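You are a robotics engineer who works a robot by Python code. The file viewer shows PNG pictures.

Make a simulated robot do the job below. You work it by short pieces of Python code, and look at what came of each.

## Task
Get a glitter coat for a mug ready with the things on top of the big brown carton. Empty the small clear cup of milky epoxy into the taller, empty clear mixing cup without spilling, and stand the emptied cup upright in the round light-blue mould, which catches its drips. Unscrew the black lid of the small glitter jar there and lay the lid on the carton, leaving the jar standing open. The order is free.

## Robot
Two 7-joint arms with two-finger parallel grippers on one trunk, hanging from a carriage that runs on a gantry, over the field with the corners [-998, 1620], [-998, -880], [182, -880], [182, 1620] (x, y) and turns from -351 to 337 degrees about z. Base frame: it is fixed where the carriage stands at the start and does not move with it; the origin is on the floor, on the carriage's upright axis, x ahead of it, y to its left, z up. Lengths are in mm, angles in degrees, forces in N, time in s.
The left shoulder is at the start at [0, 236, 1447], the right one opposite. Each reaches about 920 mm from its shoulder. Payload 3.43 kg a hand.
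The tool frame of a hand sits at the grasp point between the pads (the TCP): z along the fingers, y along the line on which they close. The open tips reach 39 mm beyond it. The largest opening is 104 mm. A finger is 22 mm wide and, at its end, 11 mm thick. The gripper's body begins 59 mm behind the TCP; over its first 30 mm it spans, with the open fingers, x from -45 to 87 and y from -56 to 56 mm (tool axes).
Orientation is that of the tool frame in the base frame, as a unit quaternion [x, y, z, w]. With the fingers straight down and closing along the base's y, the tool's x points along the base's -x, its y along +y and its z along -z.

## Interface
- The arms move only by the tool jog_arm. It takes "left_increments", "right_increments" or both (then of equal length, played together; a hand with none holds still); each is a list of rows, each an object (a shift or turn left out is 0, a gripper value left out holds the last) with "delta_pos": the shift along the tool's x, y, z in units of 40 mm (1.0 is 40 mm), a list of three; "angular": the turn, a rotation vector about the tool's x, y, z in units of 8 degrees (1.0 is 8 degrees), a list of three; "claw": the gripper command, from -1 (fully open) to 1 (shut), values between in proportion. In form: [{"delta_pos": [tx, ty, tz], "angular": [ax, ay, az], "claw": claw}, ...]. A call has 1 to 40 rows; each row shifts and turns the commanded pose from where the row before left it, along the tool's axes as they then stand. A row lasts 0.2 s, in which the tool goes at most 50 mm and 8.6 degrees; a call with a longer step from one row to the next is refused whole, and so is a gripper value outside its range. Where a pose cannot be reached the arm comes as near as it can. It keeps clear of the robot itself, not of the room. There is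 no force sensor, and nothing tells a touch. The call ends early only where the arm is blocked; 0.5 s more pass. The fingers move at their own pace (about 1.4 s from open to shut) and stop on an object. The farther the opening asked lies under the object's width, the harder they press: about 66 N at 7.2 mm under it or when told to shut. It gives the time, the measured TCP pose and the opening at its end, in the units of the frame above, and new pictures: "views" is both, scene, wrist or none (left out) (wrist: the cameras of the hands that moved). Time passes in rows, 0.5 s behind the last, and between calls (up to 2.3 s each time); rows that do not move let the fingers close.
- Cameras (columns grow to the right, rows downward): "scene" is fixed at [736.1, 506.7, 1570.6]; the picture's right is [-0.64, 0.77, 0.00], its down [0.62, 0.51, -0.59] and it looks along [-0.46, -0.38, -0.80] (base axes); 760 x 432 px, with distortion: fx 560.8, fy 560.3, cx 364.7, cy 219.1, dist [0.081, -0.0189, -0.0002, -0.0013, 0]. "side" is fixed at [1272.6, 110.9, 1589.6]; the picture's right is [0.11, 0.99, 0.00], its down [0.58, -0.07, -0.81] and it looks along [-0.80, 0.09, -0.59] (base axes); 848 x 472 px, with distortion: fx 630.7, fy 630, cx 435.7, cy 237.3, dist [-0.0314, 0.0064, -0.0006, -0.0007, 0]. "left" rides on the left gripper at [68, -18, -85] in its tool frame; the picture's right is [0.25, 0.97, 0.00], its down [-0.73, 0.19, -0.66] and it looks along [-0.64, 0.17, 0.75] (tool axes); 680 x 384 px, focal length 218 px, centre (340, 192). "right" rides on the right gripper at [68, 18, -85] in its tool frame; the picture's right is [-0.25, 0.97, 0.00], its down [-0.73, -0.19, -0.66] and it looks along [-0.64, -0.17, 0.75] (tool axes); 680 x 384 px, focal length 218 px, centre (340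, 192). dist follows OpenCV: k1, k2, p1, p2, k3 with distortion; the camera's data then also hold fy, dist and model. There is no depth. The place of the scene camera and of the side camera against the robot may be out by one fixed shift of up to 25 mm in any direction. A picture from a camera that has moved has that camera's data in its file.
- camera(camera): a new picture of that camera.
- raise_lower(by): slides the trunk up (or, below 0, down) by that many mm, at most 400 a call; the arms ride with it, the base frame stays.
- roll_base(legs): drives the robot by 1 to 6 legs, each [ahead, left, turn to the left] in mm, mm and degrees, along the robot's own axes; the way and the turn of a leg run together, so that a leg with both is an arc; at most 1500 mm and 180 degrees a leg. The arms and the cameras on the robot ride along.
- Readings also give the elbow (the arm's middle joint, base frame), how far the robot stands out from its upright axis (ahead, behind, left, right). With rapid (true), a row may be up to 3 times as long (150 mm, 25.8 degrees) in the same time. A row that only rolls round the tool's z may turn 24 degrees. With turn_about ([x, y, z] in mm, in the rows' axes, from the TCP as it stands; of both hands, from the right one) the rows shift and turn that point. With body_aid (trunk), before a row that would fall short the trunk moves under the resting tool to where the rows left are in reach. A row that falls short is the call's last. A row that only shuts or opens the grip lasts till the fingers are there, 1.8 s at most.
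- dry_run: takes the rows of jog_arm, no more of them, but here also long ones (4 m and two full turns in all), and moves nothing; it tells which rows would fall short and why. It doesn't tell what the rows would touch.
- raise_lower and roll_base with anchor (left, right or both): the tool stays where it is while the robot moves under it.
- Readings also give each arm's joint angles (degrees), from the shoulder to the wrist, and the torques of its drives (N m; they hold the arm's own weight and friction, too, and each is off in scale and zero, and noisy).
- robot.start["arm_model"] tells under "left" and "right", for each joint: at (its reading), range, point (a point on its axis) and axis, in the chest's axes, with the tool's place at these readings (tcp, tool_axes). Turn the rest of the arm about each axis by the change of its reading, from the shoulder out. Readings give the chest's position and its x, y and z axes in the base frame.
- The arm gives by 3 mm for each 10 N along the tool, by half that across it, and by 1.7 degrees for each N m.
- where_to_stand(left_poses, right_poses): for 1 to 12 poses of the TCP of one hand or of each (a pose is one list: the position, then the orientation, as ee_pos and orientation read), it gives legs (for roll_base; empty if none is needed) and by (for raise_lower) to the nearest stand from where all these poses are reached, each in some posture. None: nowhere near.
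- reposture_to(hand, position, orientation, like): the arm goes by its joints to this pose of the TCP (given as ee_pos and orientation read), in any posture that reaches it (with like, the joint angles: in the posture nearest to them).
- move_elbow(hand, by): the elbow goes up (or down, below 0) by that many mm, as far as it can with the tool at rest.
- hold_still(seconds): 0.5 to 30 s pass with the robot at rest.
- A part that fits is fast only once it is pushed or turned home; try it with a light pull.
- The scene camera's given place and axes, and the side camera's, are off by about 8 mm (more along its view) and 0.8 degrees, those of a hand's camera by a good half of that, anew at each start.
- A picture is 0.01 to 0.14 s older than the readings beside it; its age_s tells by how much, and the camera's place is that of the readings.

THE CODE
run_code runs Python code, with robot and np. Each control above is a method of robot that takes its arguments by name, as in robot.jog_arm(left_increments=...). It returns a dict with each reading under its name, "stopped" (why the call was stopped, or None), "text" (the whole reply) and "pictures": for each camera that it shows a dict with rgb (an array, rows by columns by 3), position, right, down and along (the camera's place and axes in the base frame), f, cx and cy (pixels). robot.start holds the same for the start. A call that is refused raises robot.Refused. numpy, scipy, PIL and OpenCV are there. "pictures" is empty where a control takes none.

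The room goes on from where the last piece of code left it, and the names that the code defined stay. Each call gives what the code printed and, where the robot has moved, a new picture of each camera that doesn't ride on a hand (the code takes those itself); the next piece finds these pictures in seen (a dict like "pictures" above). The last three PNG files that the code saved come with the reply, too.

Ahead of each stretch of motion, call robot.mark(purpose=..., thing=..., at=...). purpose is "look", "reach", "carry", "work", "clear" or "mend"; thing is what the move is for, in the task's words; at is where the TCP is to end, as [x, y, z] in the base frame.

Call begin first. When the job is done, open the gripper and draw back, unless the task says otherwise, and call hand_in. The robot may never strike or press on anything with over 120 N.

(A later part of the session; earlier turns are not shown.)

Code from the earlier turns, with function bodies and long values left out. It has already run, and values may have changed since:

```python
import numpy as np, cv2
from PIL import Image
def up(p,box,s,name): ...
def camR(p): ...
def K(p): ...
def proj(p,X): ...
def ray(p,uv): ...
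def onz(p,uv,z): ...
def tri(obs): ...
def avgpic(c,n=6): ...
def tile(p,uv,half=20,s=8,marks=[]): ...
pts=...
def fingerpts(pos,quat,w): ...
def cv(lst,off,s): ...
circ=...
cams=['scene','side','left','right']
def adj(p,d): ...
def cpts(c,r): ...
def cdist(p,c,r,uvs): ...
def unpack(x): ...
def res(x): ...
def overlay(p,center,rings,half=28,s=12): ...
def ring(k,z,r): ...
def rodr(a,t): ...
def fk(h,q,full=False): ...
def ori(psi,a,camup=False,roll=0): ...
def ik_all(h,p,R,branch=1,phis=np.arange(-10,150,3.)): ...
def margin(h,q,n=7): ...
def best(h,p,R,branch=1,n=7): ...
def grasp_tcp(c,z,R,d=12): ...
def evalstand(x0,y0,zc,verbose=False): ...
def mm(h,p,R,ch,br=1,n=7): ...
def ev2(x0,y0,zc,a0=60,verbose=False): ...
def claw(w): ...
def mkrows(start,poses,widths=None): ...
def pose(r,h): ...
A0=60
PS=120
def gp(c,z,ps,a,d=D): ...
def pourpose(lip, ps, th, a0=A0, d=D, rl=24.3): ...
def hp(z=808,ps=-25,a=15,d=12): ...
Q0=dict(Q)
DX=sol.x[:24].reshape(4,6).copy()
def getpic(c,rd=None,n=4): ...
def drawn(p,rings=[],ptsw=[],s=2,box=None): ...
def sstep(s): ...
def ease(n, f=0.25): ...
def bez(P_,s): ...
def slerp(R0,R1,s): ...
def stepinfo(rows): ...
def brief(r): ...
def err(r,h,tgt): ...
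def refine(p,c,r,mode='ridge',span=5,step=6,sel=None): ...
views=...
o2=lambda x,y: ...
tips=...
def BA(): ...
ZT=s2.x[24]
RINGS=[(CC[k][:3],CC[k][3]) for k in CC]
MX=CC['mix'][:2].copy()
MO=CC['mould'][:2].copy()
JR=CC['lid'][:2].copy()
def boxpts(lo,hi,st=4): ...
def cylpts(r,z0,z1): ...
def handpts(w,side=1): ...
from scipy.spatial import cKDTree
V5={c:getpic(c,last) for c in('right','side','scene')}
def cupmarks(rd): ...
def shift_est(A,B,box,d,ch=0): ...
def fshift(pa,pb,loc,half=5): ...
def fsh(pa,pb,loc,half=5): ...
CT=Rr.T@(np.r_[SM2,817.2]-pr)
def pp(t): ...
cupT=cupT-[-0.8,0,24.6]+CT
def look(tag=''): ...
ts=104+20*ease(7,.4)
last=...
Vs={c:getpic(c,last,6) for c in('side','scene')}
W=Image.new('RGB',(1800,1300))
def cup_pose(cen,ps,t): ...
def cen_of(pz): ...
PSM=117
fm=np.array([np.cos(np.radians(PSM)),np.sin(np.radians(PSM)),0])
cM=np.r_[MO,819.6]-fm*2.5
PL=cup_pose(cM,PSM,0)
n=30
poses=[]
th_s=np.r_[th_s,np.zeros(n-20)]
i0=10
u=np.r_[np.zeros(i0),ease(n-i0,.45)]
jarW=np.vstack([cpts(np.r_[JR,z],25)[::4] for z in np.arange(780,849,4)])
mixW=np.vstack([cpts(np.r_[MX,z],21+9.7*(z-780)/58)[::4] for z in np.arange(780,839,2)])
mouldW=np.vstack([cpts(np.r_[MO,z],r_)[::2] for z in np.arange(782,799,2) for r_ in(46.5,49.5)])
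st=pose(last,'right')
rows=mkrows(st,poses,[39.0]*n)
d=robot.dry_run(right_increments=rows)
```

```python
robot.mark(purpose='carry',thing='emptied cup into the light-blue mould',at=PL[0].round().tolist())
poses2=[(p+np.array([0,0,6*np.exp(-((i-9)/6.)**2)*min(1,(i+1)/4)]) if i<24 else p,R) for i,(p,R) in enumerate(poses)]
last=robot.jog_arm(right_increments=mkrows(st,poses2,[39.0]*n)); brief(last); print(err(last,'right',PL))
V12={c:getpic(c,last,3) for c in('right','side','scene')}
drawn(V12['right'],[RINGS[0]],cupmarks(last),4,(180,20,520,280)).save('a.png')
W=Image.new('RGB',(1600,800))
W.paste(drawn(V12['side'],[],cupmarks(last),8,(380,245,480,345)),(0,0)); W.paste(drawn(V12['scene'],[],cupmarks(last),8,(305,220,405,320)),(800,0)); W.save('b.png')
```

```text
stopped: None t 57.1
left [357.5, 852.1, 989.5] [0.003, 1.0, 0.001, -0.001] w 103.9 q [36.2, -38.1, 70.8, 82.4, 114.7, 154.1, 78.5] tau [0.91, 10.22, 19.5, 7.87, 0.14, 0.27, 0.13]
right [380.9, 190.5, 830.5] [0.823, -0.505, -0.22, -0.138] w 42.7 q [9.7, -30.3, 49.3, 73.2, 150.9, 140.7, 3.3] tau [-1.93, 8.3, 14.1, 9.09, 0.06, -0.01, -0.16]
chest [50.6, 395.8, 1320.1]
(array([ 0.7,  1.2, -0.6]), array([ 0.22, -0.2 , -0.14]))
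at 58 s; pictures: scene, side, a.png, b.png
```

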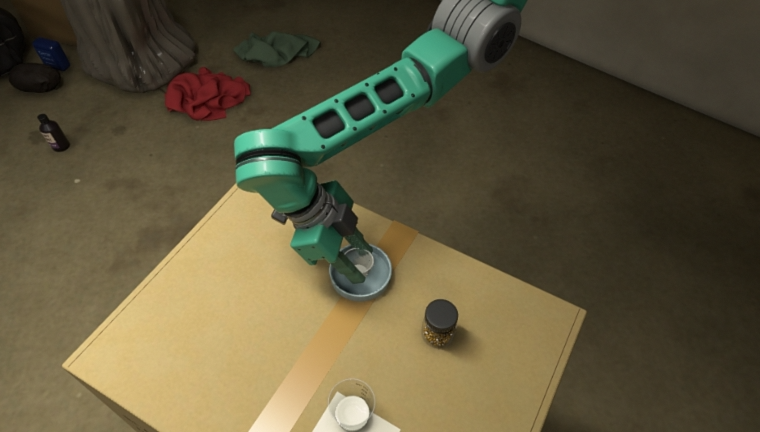

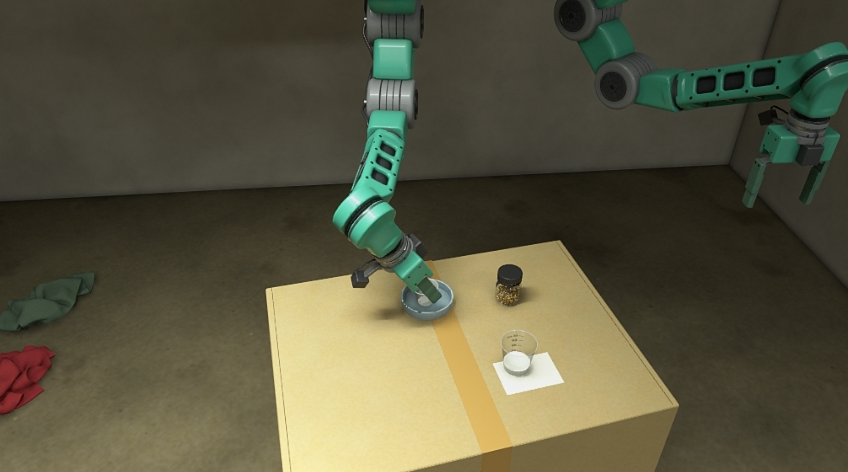

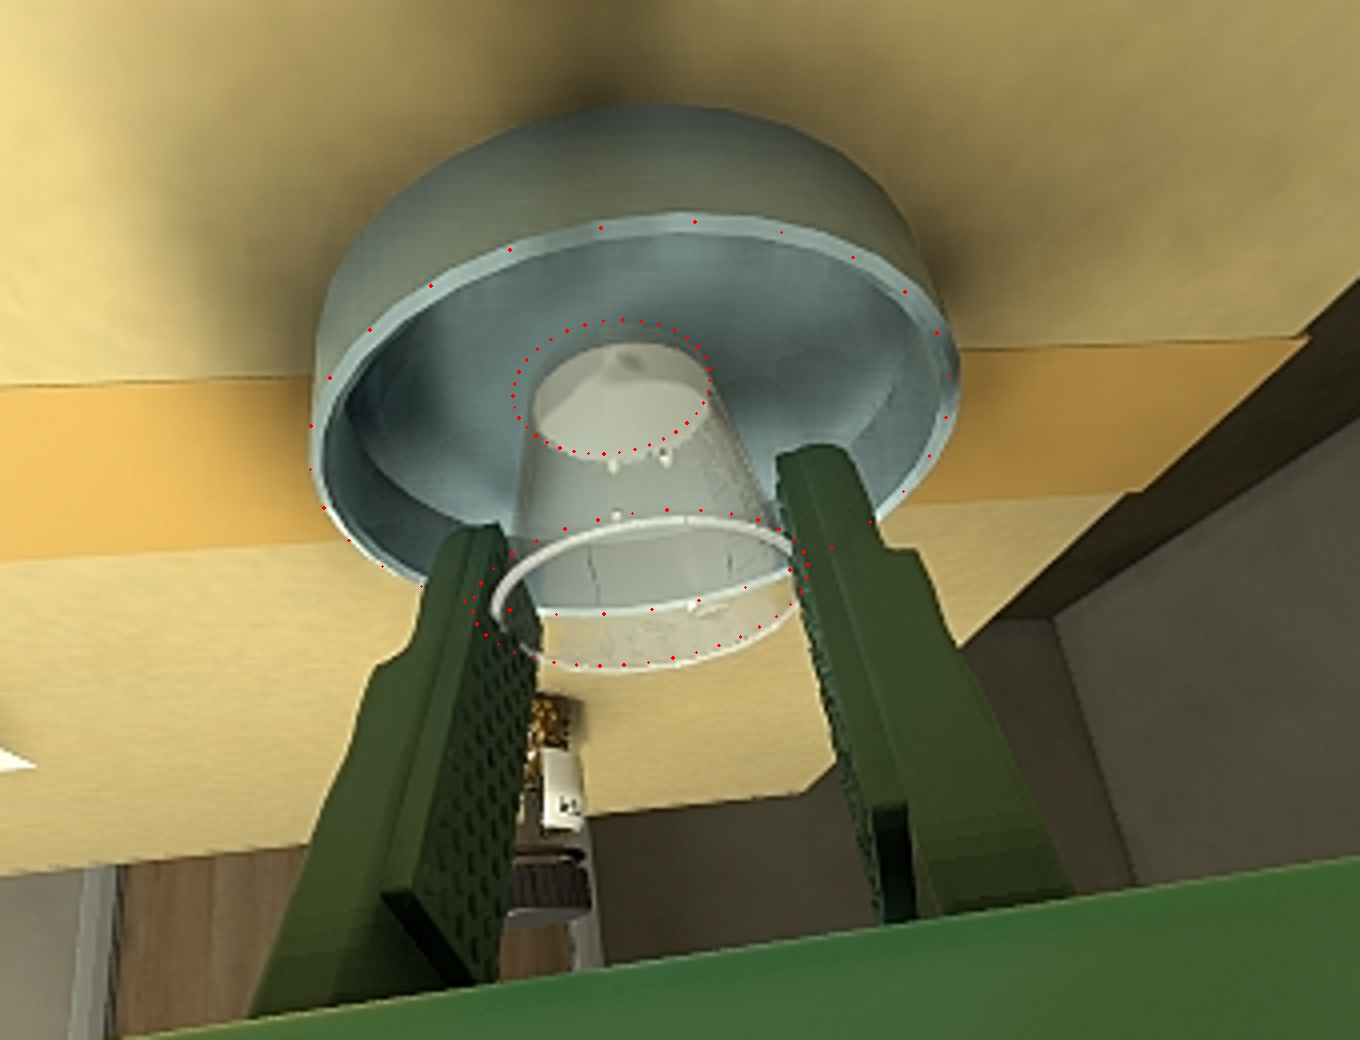

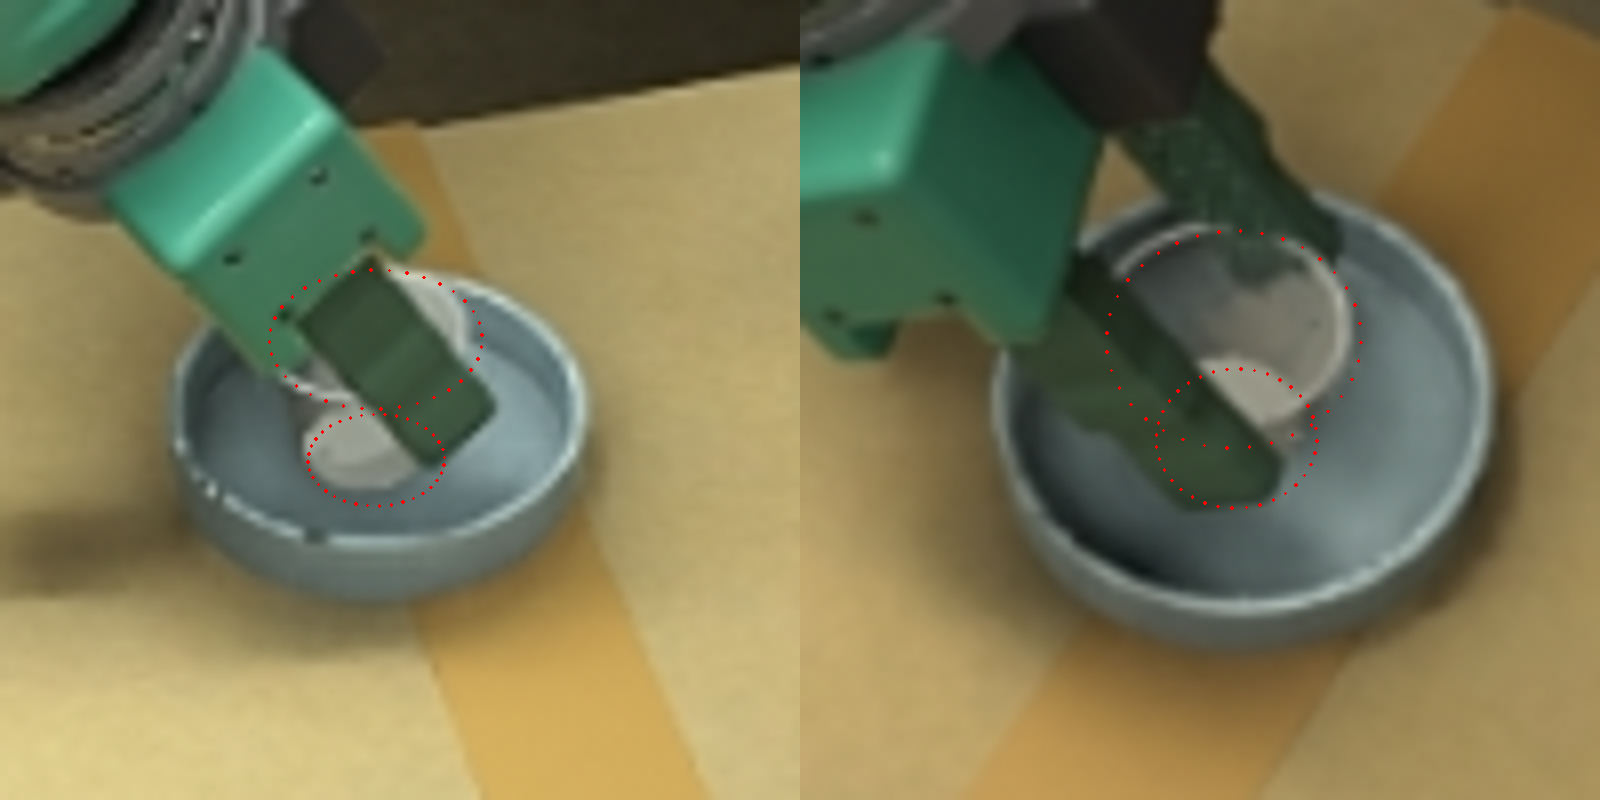

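```python
st=pose(last,'right'); UP=(st[0]-st[1][:,2]*30+np.array([0,0,28.]),st[1])
robot.mark(purpose='clear',thing='emptied cup in the light-blue mould',at=UP[0].round().tolist())
n=6; poses=[(st[0]+(UP[0]-st[0])*s,st[1]) for s in ease(n,.45)]
rows=[{'claw':claw(55.5)},{'claw':claw(55.5)}]+mkrows(st,poses,[55.5]*n)
last=robot.jog_arm(right_increments=rows); brief(last); print(err(last,'right',UP))
V13={c:getpic(c,last,3) for c in('right','side','scene')}
drawn(V13['right'],[(np.r_[cM[:2],819.5],23.9)],[],4,(180,0,520,260)).save('a.png')
```

```text
stopped: None t 60.4
left [357.5, 852.1, 989.5] [0.003, 1.0, 0.001, -0.001] w 103.9 q [36.2, -38.1, 70.8, 82.4, 114.7, 154.2, 78.5] tau [0.45, 10.61, 19.38, 8.4, 0.07, 0.36, 0.16]
right [387.5, 174.8, 885.7] [0.824, -0.504, -0.22, -0.137] w 56.0 q [11.5, -33.3, 59.4, 71.8, 140.2, 154.3, -6.8] tau [-3.06, 8.32, 14.97, 10.9, 0.39, 0.42, -0.25]
chest [50.6, 395.9, 1320.0]
(array([-0.1, -2.2,  1.2]), array([-0.08,  0.02,  0.18]))
at 60 s; pictures: scene, side, a.png
```

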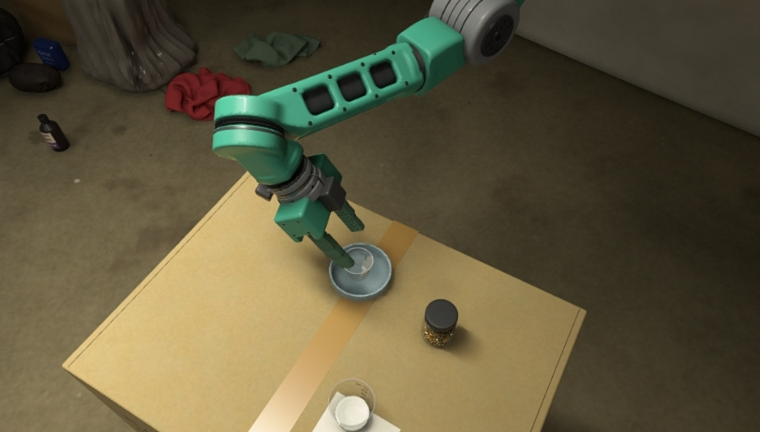

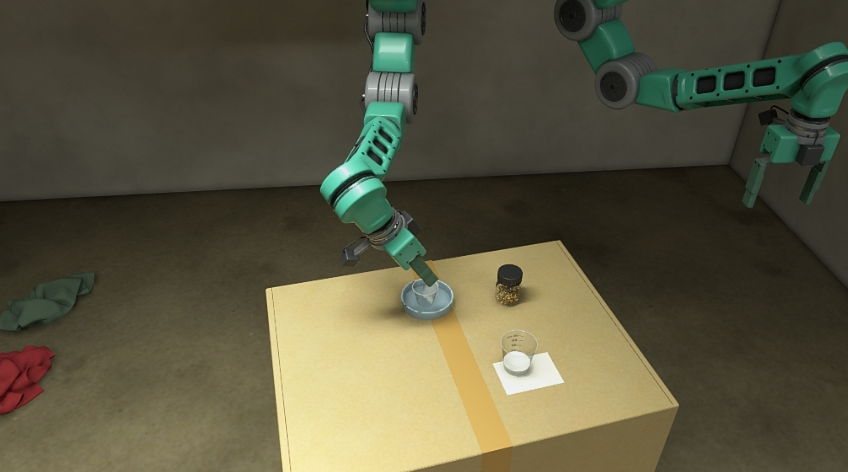

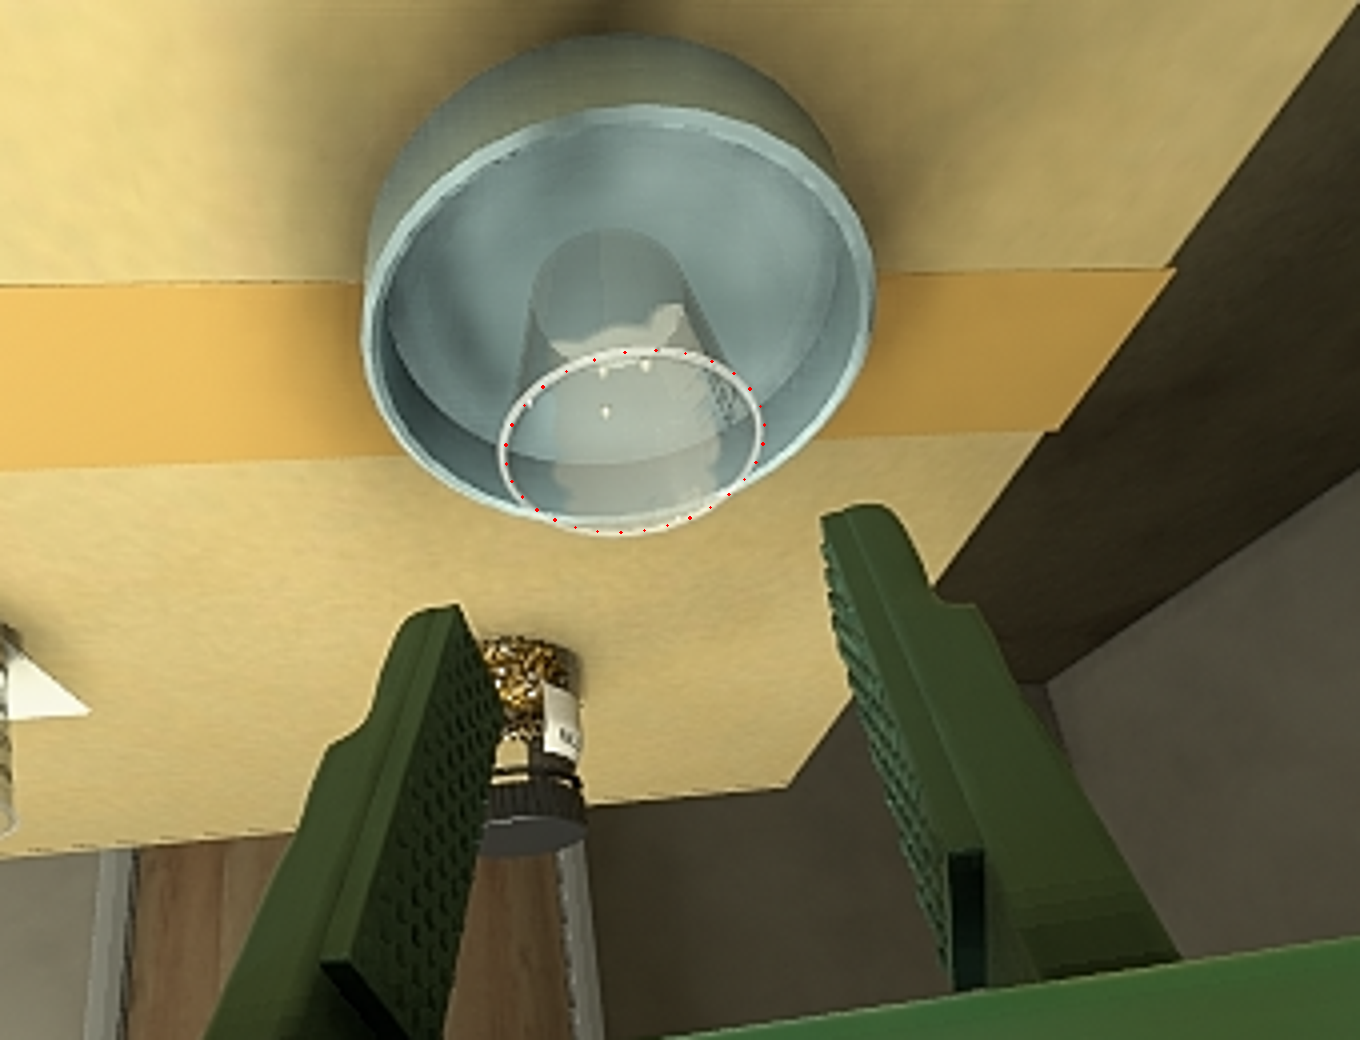

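```python
CMD={'right':(pose(last,'right')[0]-[0.25,-1.5,0.35],pose(last,'right')[1]),'left':pose(last,'left')}
HPS=-25;HA=16;HZ=805.5
RH=ori(HPS,HA,True); HOLD=(grasp_tcp(JR,HZ,RH,13),RH); PREH=(HOLD[0]-RH[:,2]*50+[0,0,4],RH)
def down(yaw): return ori(yaw,90)
n=40
sr=CMD['right']; nr=30; ur=np.r_[ease(nr,.35),np.ones(n-nr)]
posesR=[(bez([sr[0],sr[0]+[-15,45,35],np.array([290,340,925.]),PREH[0]-RH[:,2]*35+[0,0,25],PREH[0]],s),slerp(sr[1],RH,min(1,s/0.92))) for s in ur]
sl=CMD['left']; dy=np.r_[4,7,[8.4]*36,6,3]; yaws=-np.cumsum(dy); print(yaws[-1])
PREL=np.r_[JR,915.]; ul=ease(n,.35)
posesL=[(bez([sl[0],sl[0]+[70,-150,5],np.array([425,420,985.]),PREL+[5,10,45],PREL],s),slerp(sl[1],down(0),min(1,3*s))@rodr([0,0,1],np.radians(-y))) for s,y in zip(ul,yaws)]
cupW=np.vstack([cpts(np.r_[cM[:2],820-37.5*h_],24.6 if h_==0 else 23-7*h_)[::3] for h_ in np.linspace(0,1,12)])
kobj=cKDTree(np.vstack([jarW,mixW,mouldW,cupW])); ch=np.array(last['chest position'])
for i in range(0,n,2):
    HR=handpts(76)@posesR[i][1].T+posesR[i][0]; HL=handpts(66,-1)@posesL[i][1].T+posesL[i][0]
    mr,qr=mm('right',*posesR[i],ch); ml,ql=mm('left',*posesL[i],ch,1,6)
    print(i,posesR[i][0].round(),posesL[i][0].round(),'R-obj %.0f L-obj %.0f R-L %.0f Rz %.0f'%(kobj.query(HR)[0].min(),kobj.query(HL)[0].min(),cKDTree(HR).query(HL)[0].min(),HR[:,2].min()),round(mr),qr.round(),round(ml),ql.round())
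rowsR=mkrows(sr,posesR,[76]*n); rowsL=mkrows(sl,posesL,[66]*n); print(stepinfo(rowsR),stepinfo(rowsL))
d=robot.dry_run(right_increments=rowsR,left_increments=rowsL); print(d['text'])
# clearance of the turning left hand over the holding right hand
HR=handpts(46)@RH.T+HOLD[0]; k=cKDTree(HR)
print([int(k.query(handpts(46,-1)@down(y).T+np.r_[JR,872.5])[0].min()) for y in range(0,360,15)],HR[:,2].min())
```

```text
-322.4
0 [387. 177. 886.] [358. 851. 990.] R-obj 30 L-obj 443 R-L 590 Rz 846 17 [ 12. -40.  71.  64. 146. 147.  -2.] 15 [ 35. -43.  80.  76. 120. 148.  80.]
2 [385. 182. 889.] [362. 842. 990.] R-obj 31 L-obj 434 R-L 576 Rz 848 18 [ 10. -40.  67.  70. 145. 146.  -1.] 15 [ 34. -44.  80.  76. 120. 148.  66.]
4 [380. 193. 895.] [369. 823. 990.] R-obj 34 L-obj 419 R-L 551 Rz 852 19 [  6. -43.  65.  78. 145. 141.   4.] 15 [ 31. -45.  80.  77. 120. 148.  53.]
6 [371. 211. 902.] [379. 794. 991.] R-obj 39 L-obj 399 R-L 502 Rz 857 22 [  0. -36.  42. 101. 140. 142.   6.] 15 [ 26. -47.  80.  79. 120. 148.  41.]
8 [358. 236. 907.] [389. 756. 991.] R-obj 46 L-obj 372 R-L 434 Rz 861 26 [ -9. -36.  32. 114. 138. 133.  16.] 15 [ 20. -48.  80.  80. 120. 148.  30.]
10 [343. 263. 908.] [397. 711. 990.] R-obj 36 L-obj 339 R-L 345 Rz 861 26 [-21. -37.  26. 121. 133. 124.  28.] 15 [ 13. -49.  80.  81. 120. 148.  21.]
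12 [329. 291. 906.] [404. 661. 989.] R-obj 26 L-obj 290 R-L 262 Rz 858 25 [-35. -41.  27. 122. 126. 118.  40.] 16 [  5. -49.  79.  82. 120. 148.  12.]
14 [317. 316. 900.] [408. 611. 986.] R-obj 20 L-obj 233 R-L 201 Rz 853 26 [-49. -39.  23. 121. 114. 117.  49.] 16 [ -3. -48.  78.  82. 120. 148.   3.]
16 [307. 339. 892.] [410. 563. 983.] R-obj 18 L-obj 182 R-L 158 Rz 847 26 [-60. -31.  12. 121. 101. 121.  52.] 16 [-11. -45.  77.  80. 120. 148.  -6.]
18 [302. 358. 880.] [410. 519. 979.] R-obj 20 L-obj 139 R-L 125 Rz 840 34 [-68. -29.  13. 113.  89. 123.  55.] 16 [-17. -41.  75.  79. 120. 148. -16.]
20 [300. 372. 867.] [408. 479. 975.] R-obj 24 L-obj 107 R-L 93 Rz 832 33 [-73. -33.  27.  96.  81. 122.  59.] 16 [-23. -37.  72.  78. 120. 148. -27.]
22 [302. 380. 853.] [405. 444. 969.] R-obj 28 L-obj 86 R-L 84 Rz 826 31 [-76. -35.  35.  82.  73. 122.  63.] 19 [-28. -37.  76.  71. 124. 142. -35.]
24 [307. 383. 842.] [401. 415. 962.] R-obj 30 L-obj 75 R-L 83 Rz 816 30 [-77. -30.  31.  77.  67. 121.  64.] 22 [-32. -33.  72.  70. 124. 142. -48.]
26 [312. 382. 835.] [396. 392. 955.] R-obj 27 L-obj 68 R-L 84 Rz 809 31 [-76. -33.  39.  69.  68. 119.  67.] 22 [-35. -28.  67.  71. 124. 142. -62.]
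28 [315. 381. 831.] [391. 375. 946.] R-obj 25 L-obj 59 R-L 80 Rz 805 31 [-76. -32.  36.  71.  68. 118.  68.] 24 [-37. -29.  71.  66. 128. 137. -73.]
30 [315. 381. 830.] [387. 363. 938.] R-obj 25 L-obj 51 R-L 69 Rz 804 31 [-76. -31.  35.  71.  69. 118.  68.] 27 [-39. -26.  66.  68. 128. 137. -88.]
32 [315. 381. 830.] [385. 356. 930.] R-obj 25 L-obj 43 R-L 60 Rz 804 31 [-76. -31.  35.  71.  69. 118.  68.] 27 [ -40.  -24.   61.   70.  128.  137. -104.]
34 [315. 381. 830.] [383. 353. 923.] R-obj 25 L-obj 37 R-L 55 Rz 804 31 [-76. -31.  35.  71.  69. 118.  68.] 28 [ -40.  -27.   67.   65.  131.  133. -117.]
36 [315. 381. 830.] [382. 351. 918.] R-obj 25 L-obj 32 R-L 48 Rz 804 31 [-76. -31.  35.  71.  69. 118.  68.] 31 [ -40.  -25.   64.   66.  131.  133. -134.]
38 [315. 381. 830.] [382. 350. 915.] R-obj 25 L-obj 29 R-L 44 Rz 804 31 [-76. -31.  35.  71.  69. 118.  68.] 31 [ -40.  -25.   63.   67.  131.  133. -148.]
(np.float64(15.762371232510588), np.float64(5.281676672620746)) (np.float64(25.431050469881455), np.float64(8.40000000000004))
every row is in reach
[9, 8, 8, 7, 11, 9, 8, 8, 7, 10, 12, 11, 9, 8, 8, 7, 11, 9, 8, 8, 7, 10, 12, 11] 786.4993109946715
at 60 s; pictures: scene, side
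```

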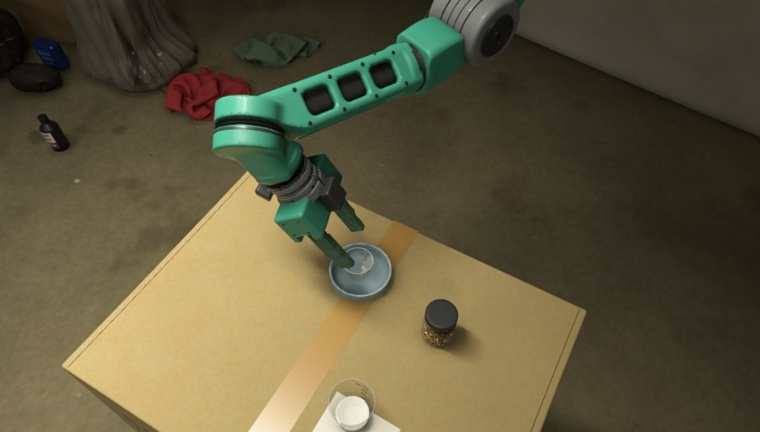

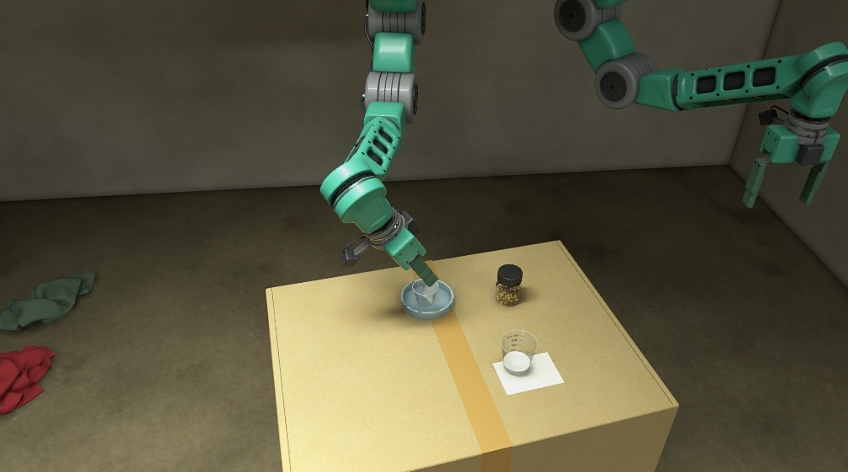

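```python
posesR=[(bez([sr[0],sr[0]+[-20,40,35],np.array([275,335,930.]),PREH[0]-RH[:,2]*35+[0,0,25],PREH[0]],s),slerp(sr[1],RH,min(1,s/0.92))) for s in np.r_[ease(34,.35),np.ones(6)]]
print(min(kobj.query(handpts(76)@R.T+p)[0].min() for p,R in posesR), min(cKDTree(handpts(76)@a[1].T+a[0]).query(handpts(66,-1)@b[1].T+b[0])[0].min() for a,b in zip(posesR,posesL)))
rowsR=mkrows(sr,posesR,[76]*n)
d=robot.dry_run(right_increments=rowsR,left_increments=rowsL); print(d['text'])
if 'every row' in d['text']:
    robot.mark(purpose='reach',thing='glitter jar and its black lid',at=HOLD[0].round().tolist())
    last=robot.jog_arm(right_increments=rowsR,left_increments=rowsL); brief(last); CMD={'right':posesR[-1],'left':posesL[-1]}
    print(err(last,'right',CMD['right']),err(last,'left',CMD['left']))
    V14={c:getpic(c,last,4) for c in cams}
    JRINGS=[ring('lid',846.6,22.9),ring('lid',831,22.9),ring('lid',ZT,23)]
    drawn(V14['right'],JRINGS,[],4,(180,0,520,260)).save('a.png'); drawn(V14['left'],JRINGS,[],4,(180,0,520,260)).save('b.png')
```

```text
21.69696130491154 43.980392837194614
every row is in reach
stopped: None t 68.8
left [379.4, 350.2, 915.8] [-0.324, 0.946, -0.001, 0.001] w 66.0 q [-40.3, -35.8, 86.3, 47.9, 138.1, 121.6, -143.5] tau [0.52, 13.59, 21.72, 8.74, 0.17, 0.34, 0.28]
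right [317.1, 380.4, 829.8] [0.78, -0.173, 0.587, 0.13] w 76.1 q [-75.6, -31.3, 34.4, 72.6, 68.8, 117.6, 67.2] tau [-1.78, 4.54, 12.21, 9.97, -1.35, -0.64, -0.14]
chest [49.8, 396.4, 1317.5]
(array([ 1.8, -0.6, -0.6]), array([0.05, 0.06, 0.  ])) (array([-2.1,  0.1,  0.8]), array([-0.07, -0.15,  0.21]))
at 69 s; pictures: scene, side, a.png, b.png
```

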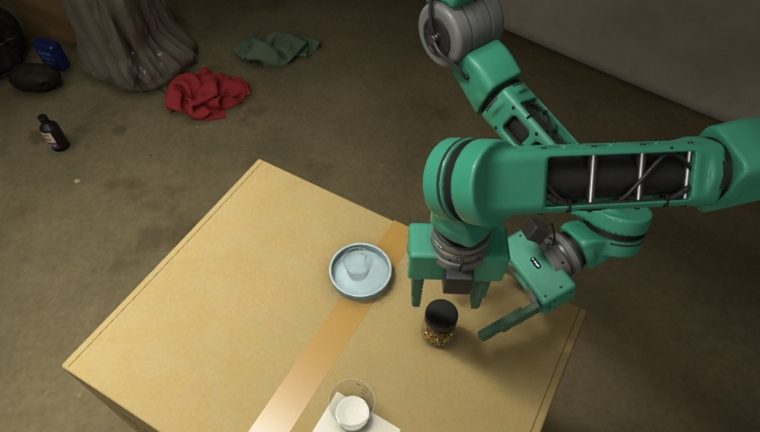

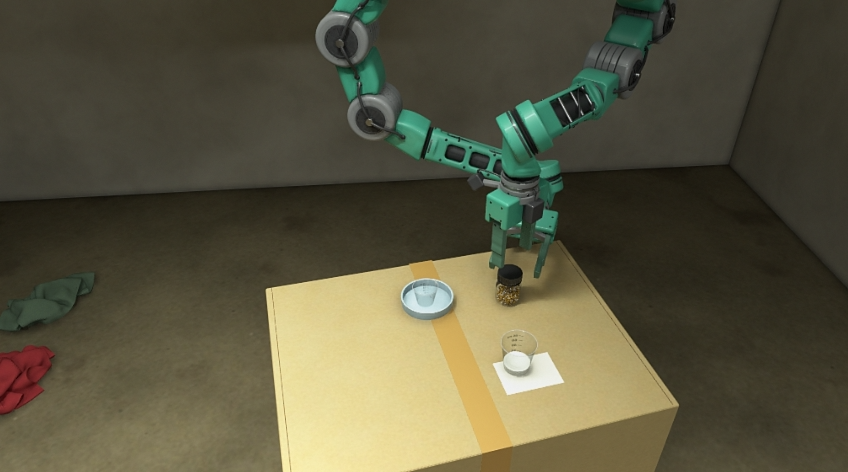

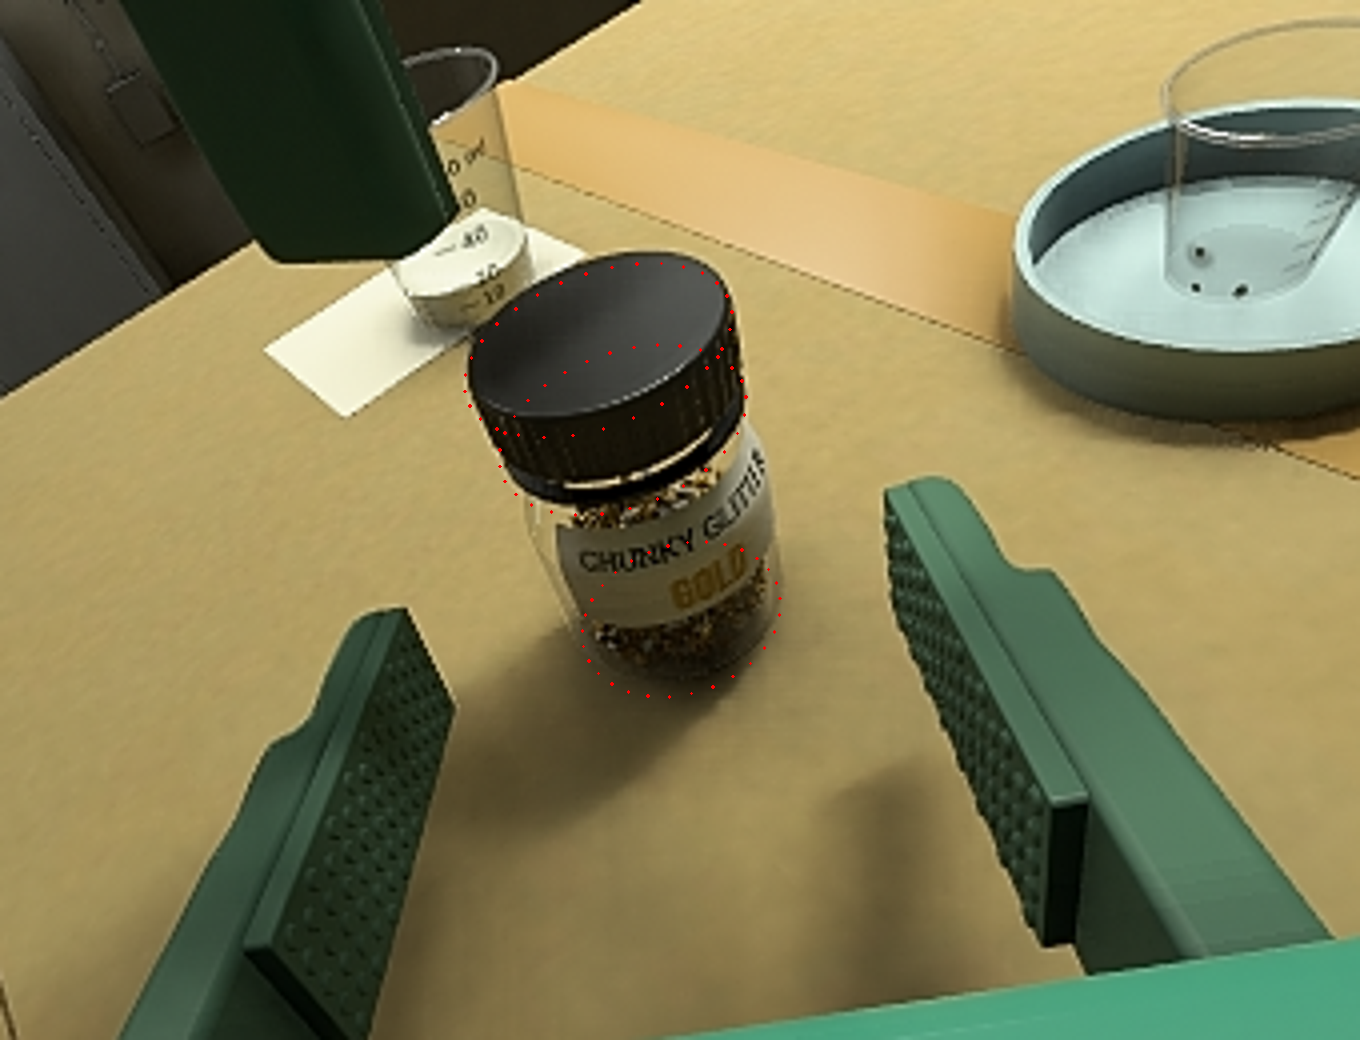

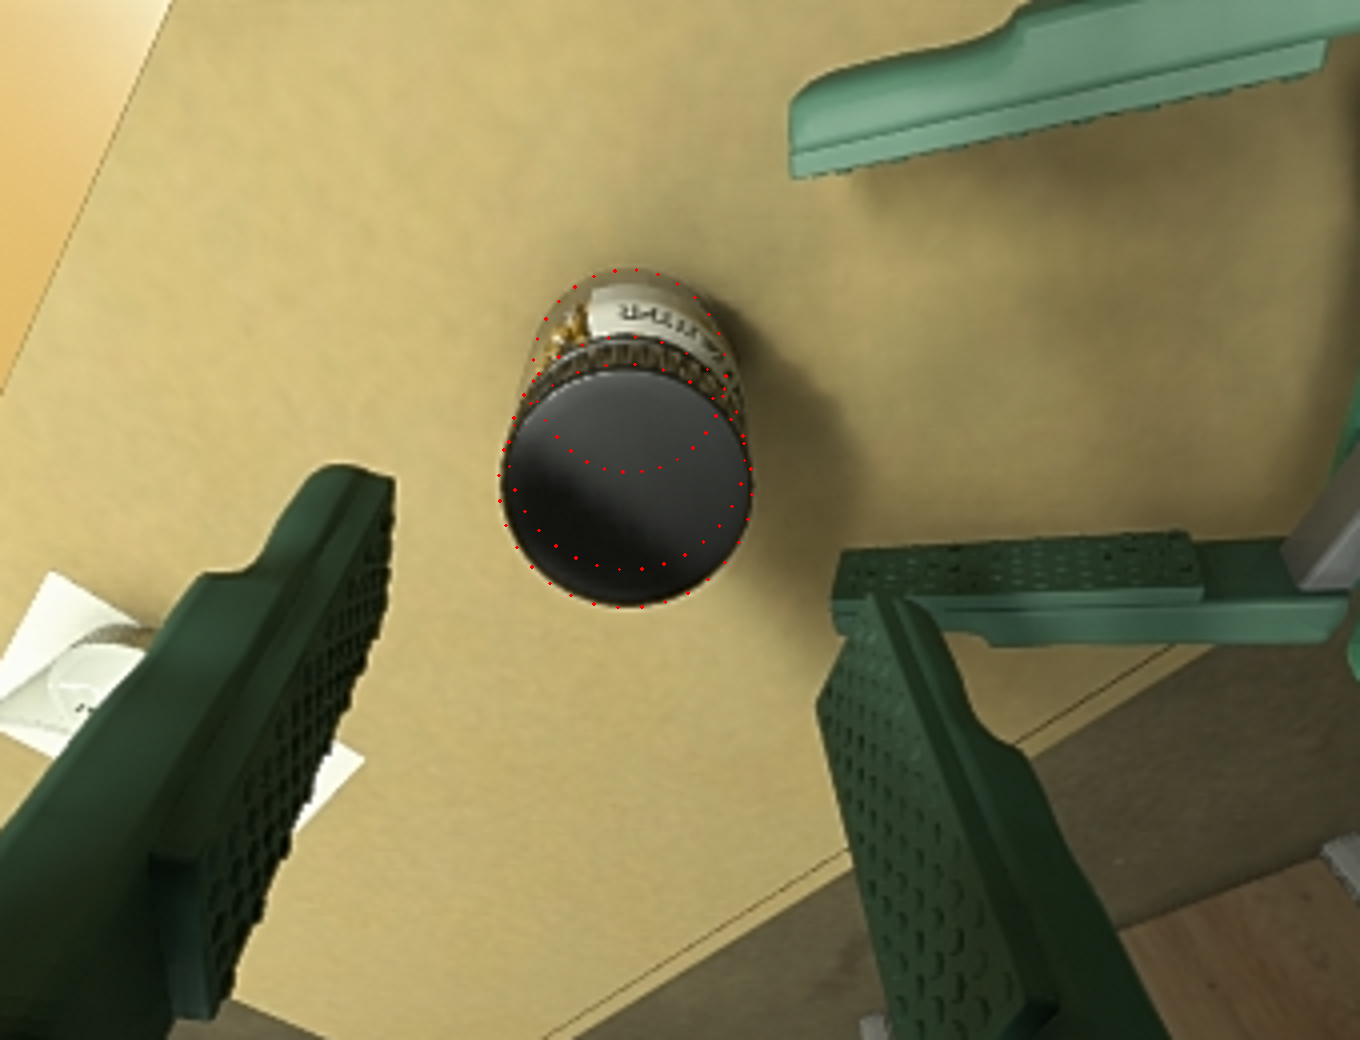

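```python
o4=lambda x,y:(180+x/4,y/4)
views['r14']=dict(cam='right',raw=V14['right']['raw'],rd=V14['right']['rd']); views['l14']=dict(cam='left',raw=V14['left']['raw'],rd=V14['left']['rd'])
views['r5']=dict(cam='right',raw=V5['right']['raw'],rd=V5['right']['rd'])
circ['lid']['r14']=[o4(469,372),o4(520,298),o4(640,251),o4(728,285),o4(545,417),o4(680,375)]
circ['lid']['l14']=[o4(501,490),o4(753,490),o4(626,606),o4(626,367),o4(540,574),o4(715,574)]
circ['mould']['r14']=[o4(1020,250),o4(1240,345),o4(1100,156)]
for k,uv in {'p2':(345,417),'p3':(263,350),'p4':(483,208)}.items(): pts[k]['r14']=o4(*uv)
for k,uv in {'p1':(52,571),'p2':(365,760)}.items(): pts[k]['l14']=o4(*uv)
for k,uv in {'p4':(364,184),'p1':(677,212),'p2':(607,527),'p3':(386,519)}.items(): pts[k]['r5']=(200+uv[0]/4,20+uv[1]/4)
tips+=[('l14','left',last,-1,11,o4(395,479)),('l14','left',last,1,-11,o4(817,708)),('r14','right',last,-1,11,o4(406,608)),('r14','right',last,-1,-11,o4(457,706)),('r14','right',last,1,11,o4(884,490))]
s3,(Qv,XP,CC)=BA(); DX[:2]=s3.x[:12].reshape(2,6); HC={'left':s3.x[12:18],'right':s3.x[18:24]}; ZT=s3.x[24]
print(s3.x[:24].reshape(4,6),s3.x[24:27],s3.x[-42:].reshape(-1,6),CC,np.sqrt((s3.fun**2).mean()),sep='\n')
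zl=CC['lid'][2]
drawn(Qv['r14'],[ring('lid',zl,22.7),ring('lid',zl-13,22.7),ring('lid',ZT,22.5),ring('lid',820,23.5)],[],10,(285,55,385,180)).save('a.png')
```

```text
[[-16.33  -9.16 -13.84  -0.13  -0.51   0.1 ]
 [-17.68  -1.57  -5.75   0.45  -0.37   0.21]
 [ -1.41   2.73   3.32  -0.12  -0.2   -0.07]
 [  3.99  -0.4   -7.56  -0.16   0.54   0.13]]
[781.24  37.43   1.4 ]
[[ 0.2  -0.26 -0.07 -0.02 -0.03  0.  ]
 [ 0.1  -0.19 -0.03 -0.06 -0.05 -0.01]
 [-0.06  0.04 -0.12 -0.01  0.03 -0.1 ]
 [-0.35 -0.2   0.69  0.02  0.09  0.19]
 [-0.26  0.36 -0.15 -0.01 -0.03 -0.01]
 [ 0.22 -0.21 -0.08 -0.04 -0.04 -0.02]
 [-0.05  0.39  0.09  0.1  -0.    0.02]]
{'mould': array([375.83, 197.28, 799.1 ,  47.75]), 'lid': array([381.49, 349.6 , 848.15,  22.53]), 'small': array([561.63, 110.45, 818.78,  23.88]), 'mix': array([551.23, 330.18, 839.51,  29.91])}
1.1203072844025141
at 69 s; pictures: a.png
```

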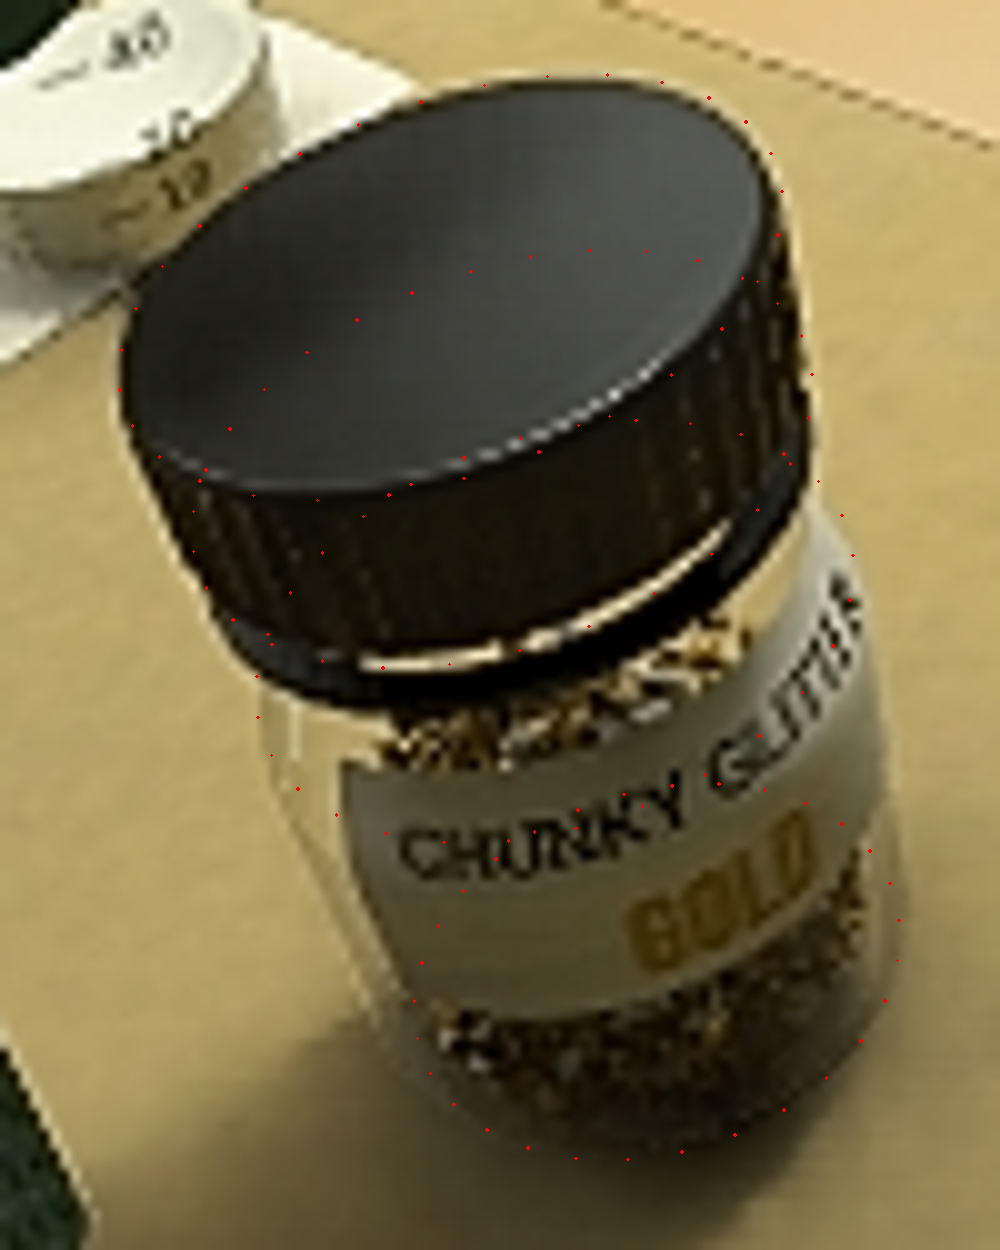

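```python
JR=CC['lid'][:2].copy(); HZ=807
HOLD=(grasp_tcp(JR,HZ,RH,14)-[0.8,-0.3,-0.3],RH)
yaw0=yaws[-1]-21; LID=(np.r_[JR,874.5]+[1.4,0,-0.3],down(yaw0))
n=7; ss=ease(n,.45); sr=CMD['right']; sl=CMD['left']
posesR=[(sr[0]+(HOLD[0]-sr[0])*s,RH) for s in ss]; posesL=[(sl[0]+(LID[0]-sl[0])*s,slerp(sl[1],LID[1],s)) for s in ss]
rowsR=mkrows(sr,posesR,[66]*n)+[{'claw':claw(36)},{'claw':claw(36)}]; rowsL=mkrows(sl,posesL,[60]*n)+[{'claw':claw(60)}]*2
# the turn that follows, tested together
test=[{'angular':[0,0,-330/8/4]}]*4
d=robot.dry_run(right_increments=rowsR+[{}]*4,left_increments=rowsL+test); print(d['text'])
if 'every row' in d['text']:
    last=robot.jog_arm(right_increments=rowsR,left_increments=rowsL); brief(last); CMD={'right':posesR[-1],'left':posesL[-1]}
    print(err(last,'right',CMD['right']),err(last,'left',CMD['left']))
    V15={c:getpic(c,last,4) for c in cams}
    JRINGS=[ring('lid',848.1,22.6),ring('lid',836,22.6)]
    drawn(V15['right'],JRINGS,[],5,(200,0,480,220)).save('a.png'); drawn(V15['left'],JRINGS,[],5,(200,30,480,250)).save('b.png')
```

```text
every row is in reach
stopped: None t 72.1
left [382.5, 349.5, 874.3] [-0.146, 0.989, 0.001, 0.0] w 60.1 q [-40.2, -33.9, 82.7, 44.5, 142.2, 114.3, -160.4] tau [0.62, 12.88, 21.56, 8.35, 0.21, 0.32, 0.12]
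right [359.5, 360.2, 814.4] [0.78, -0.174, 0.586, 0.131] w 47.8 q [-67.0, -29.8, 31.7, 71.6, 72.8, 105.4, 73.0] tau [-2.09, 6.22, 12.32, 10.57, -1.44, -0.5, -0.12]
chest [49.8, 396.4, 1317.5]
(array([0.6, 0.1, 0.2]), array([ 0.05,  0.16, -0.17])) (array([-0.4, -0.1,  0.1]), array([0.11, 0.02, 0.2 ]))
at 72 s; pictures: scene, side, a.png, b.png
```

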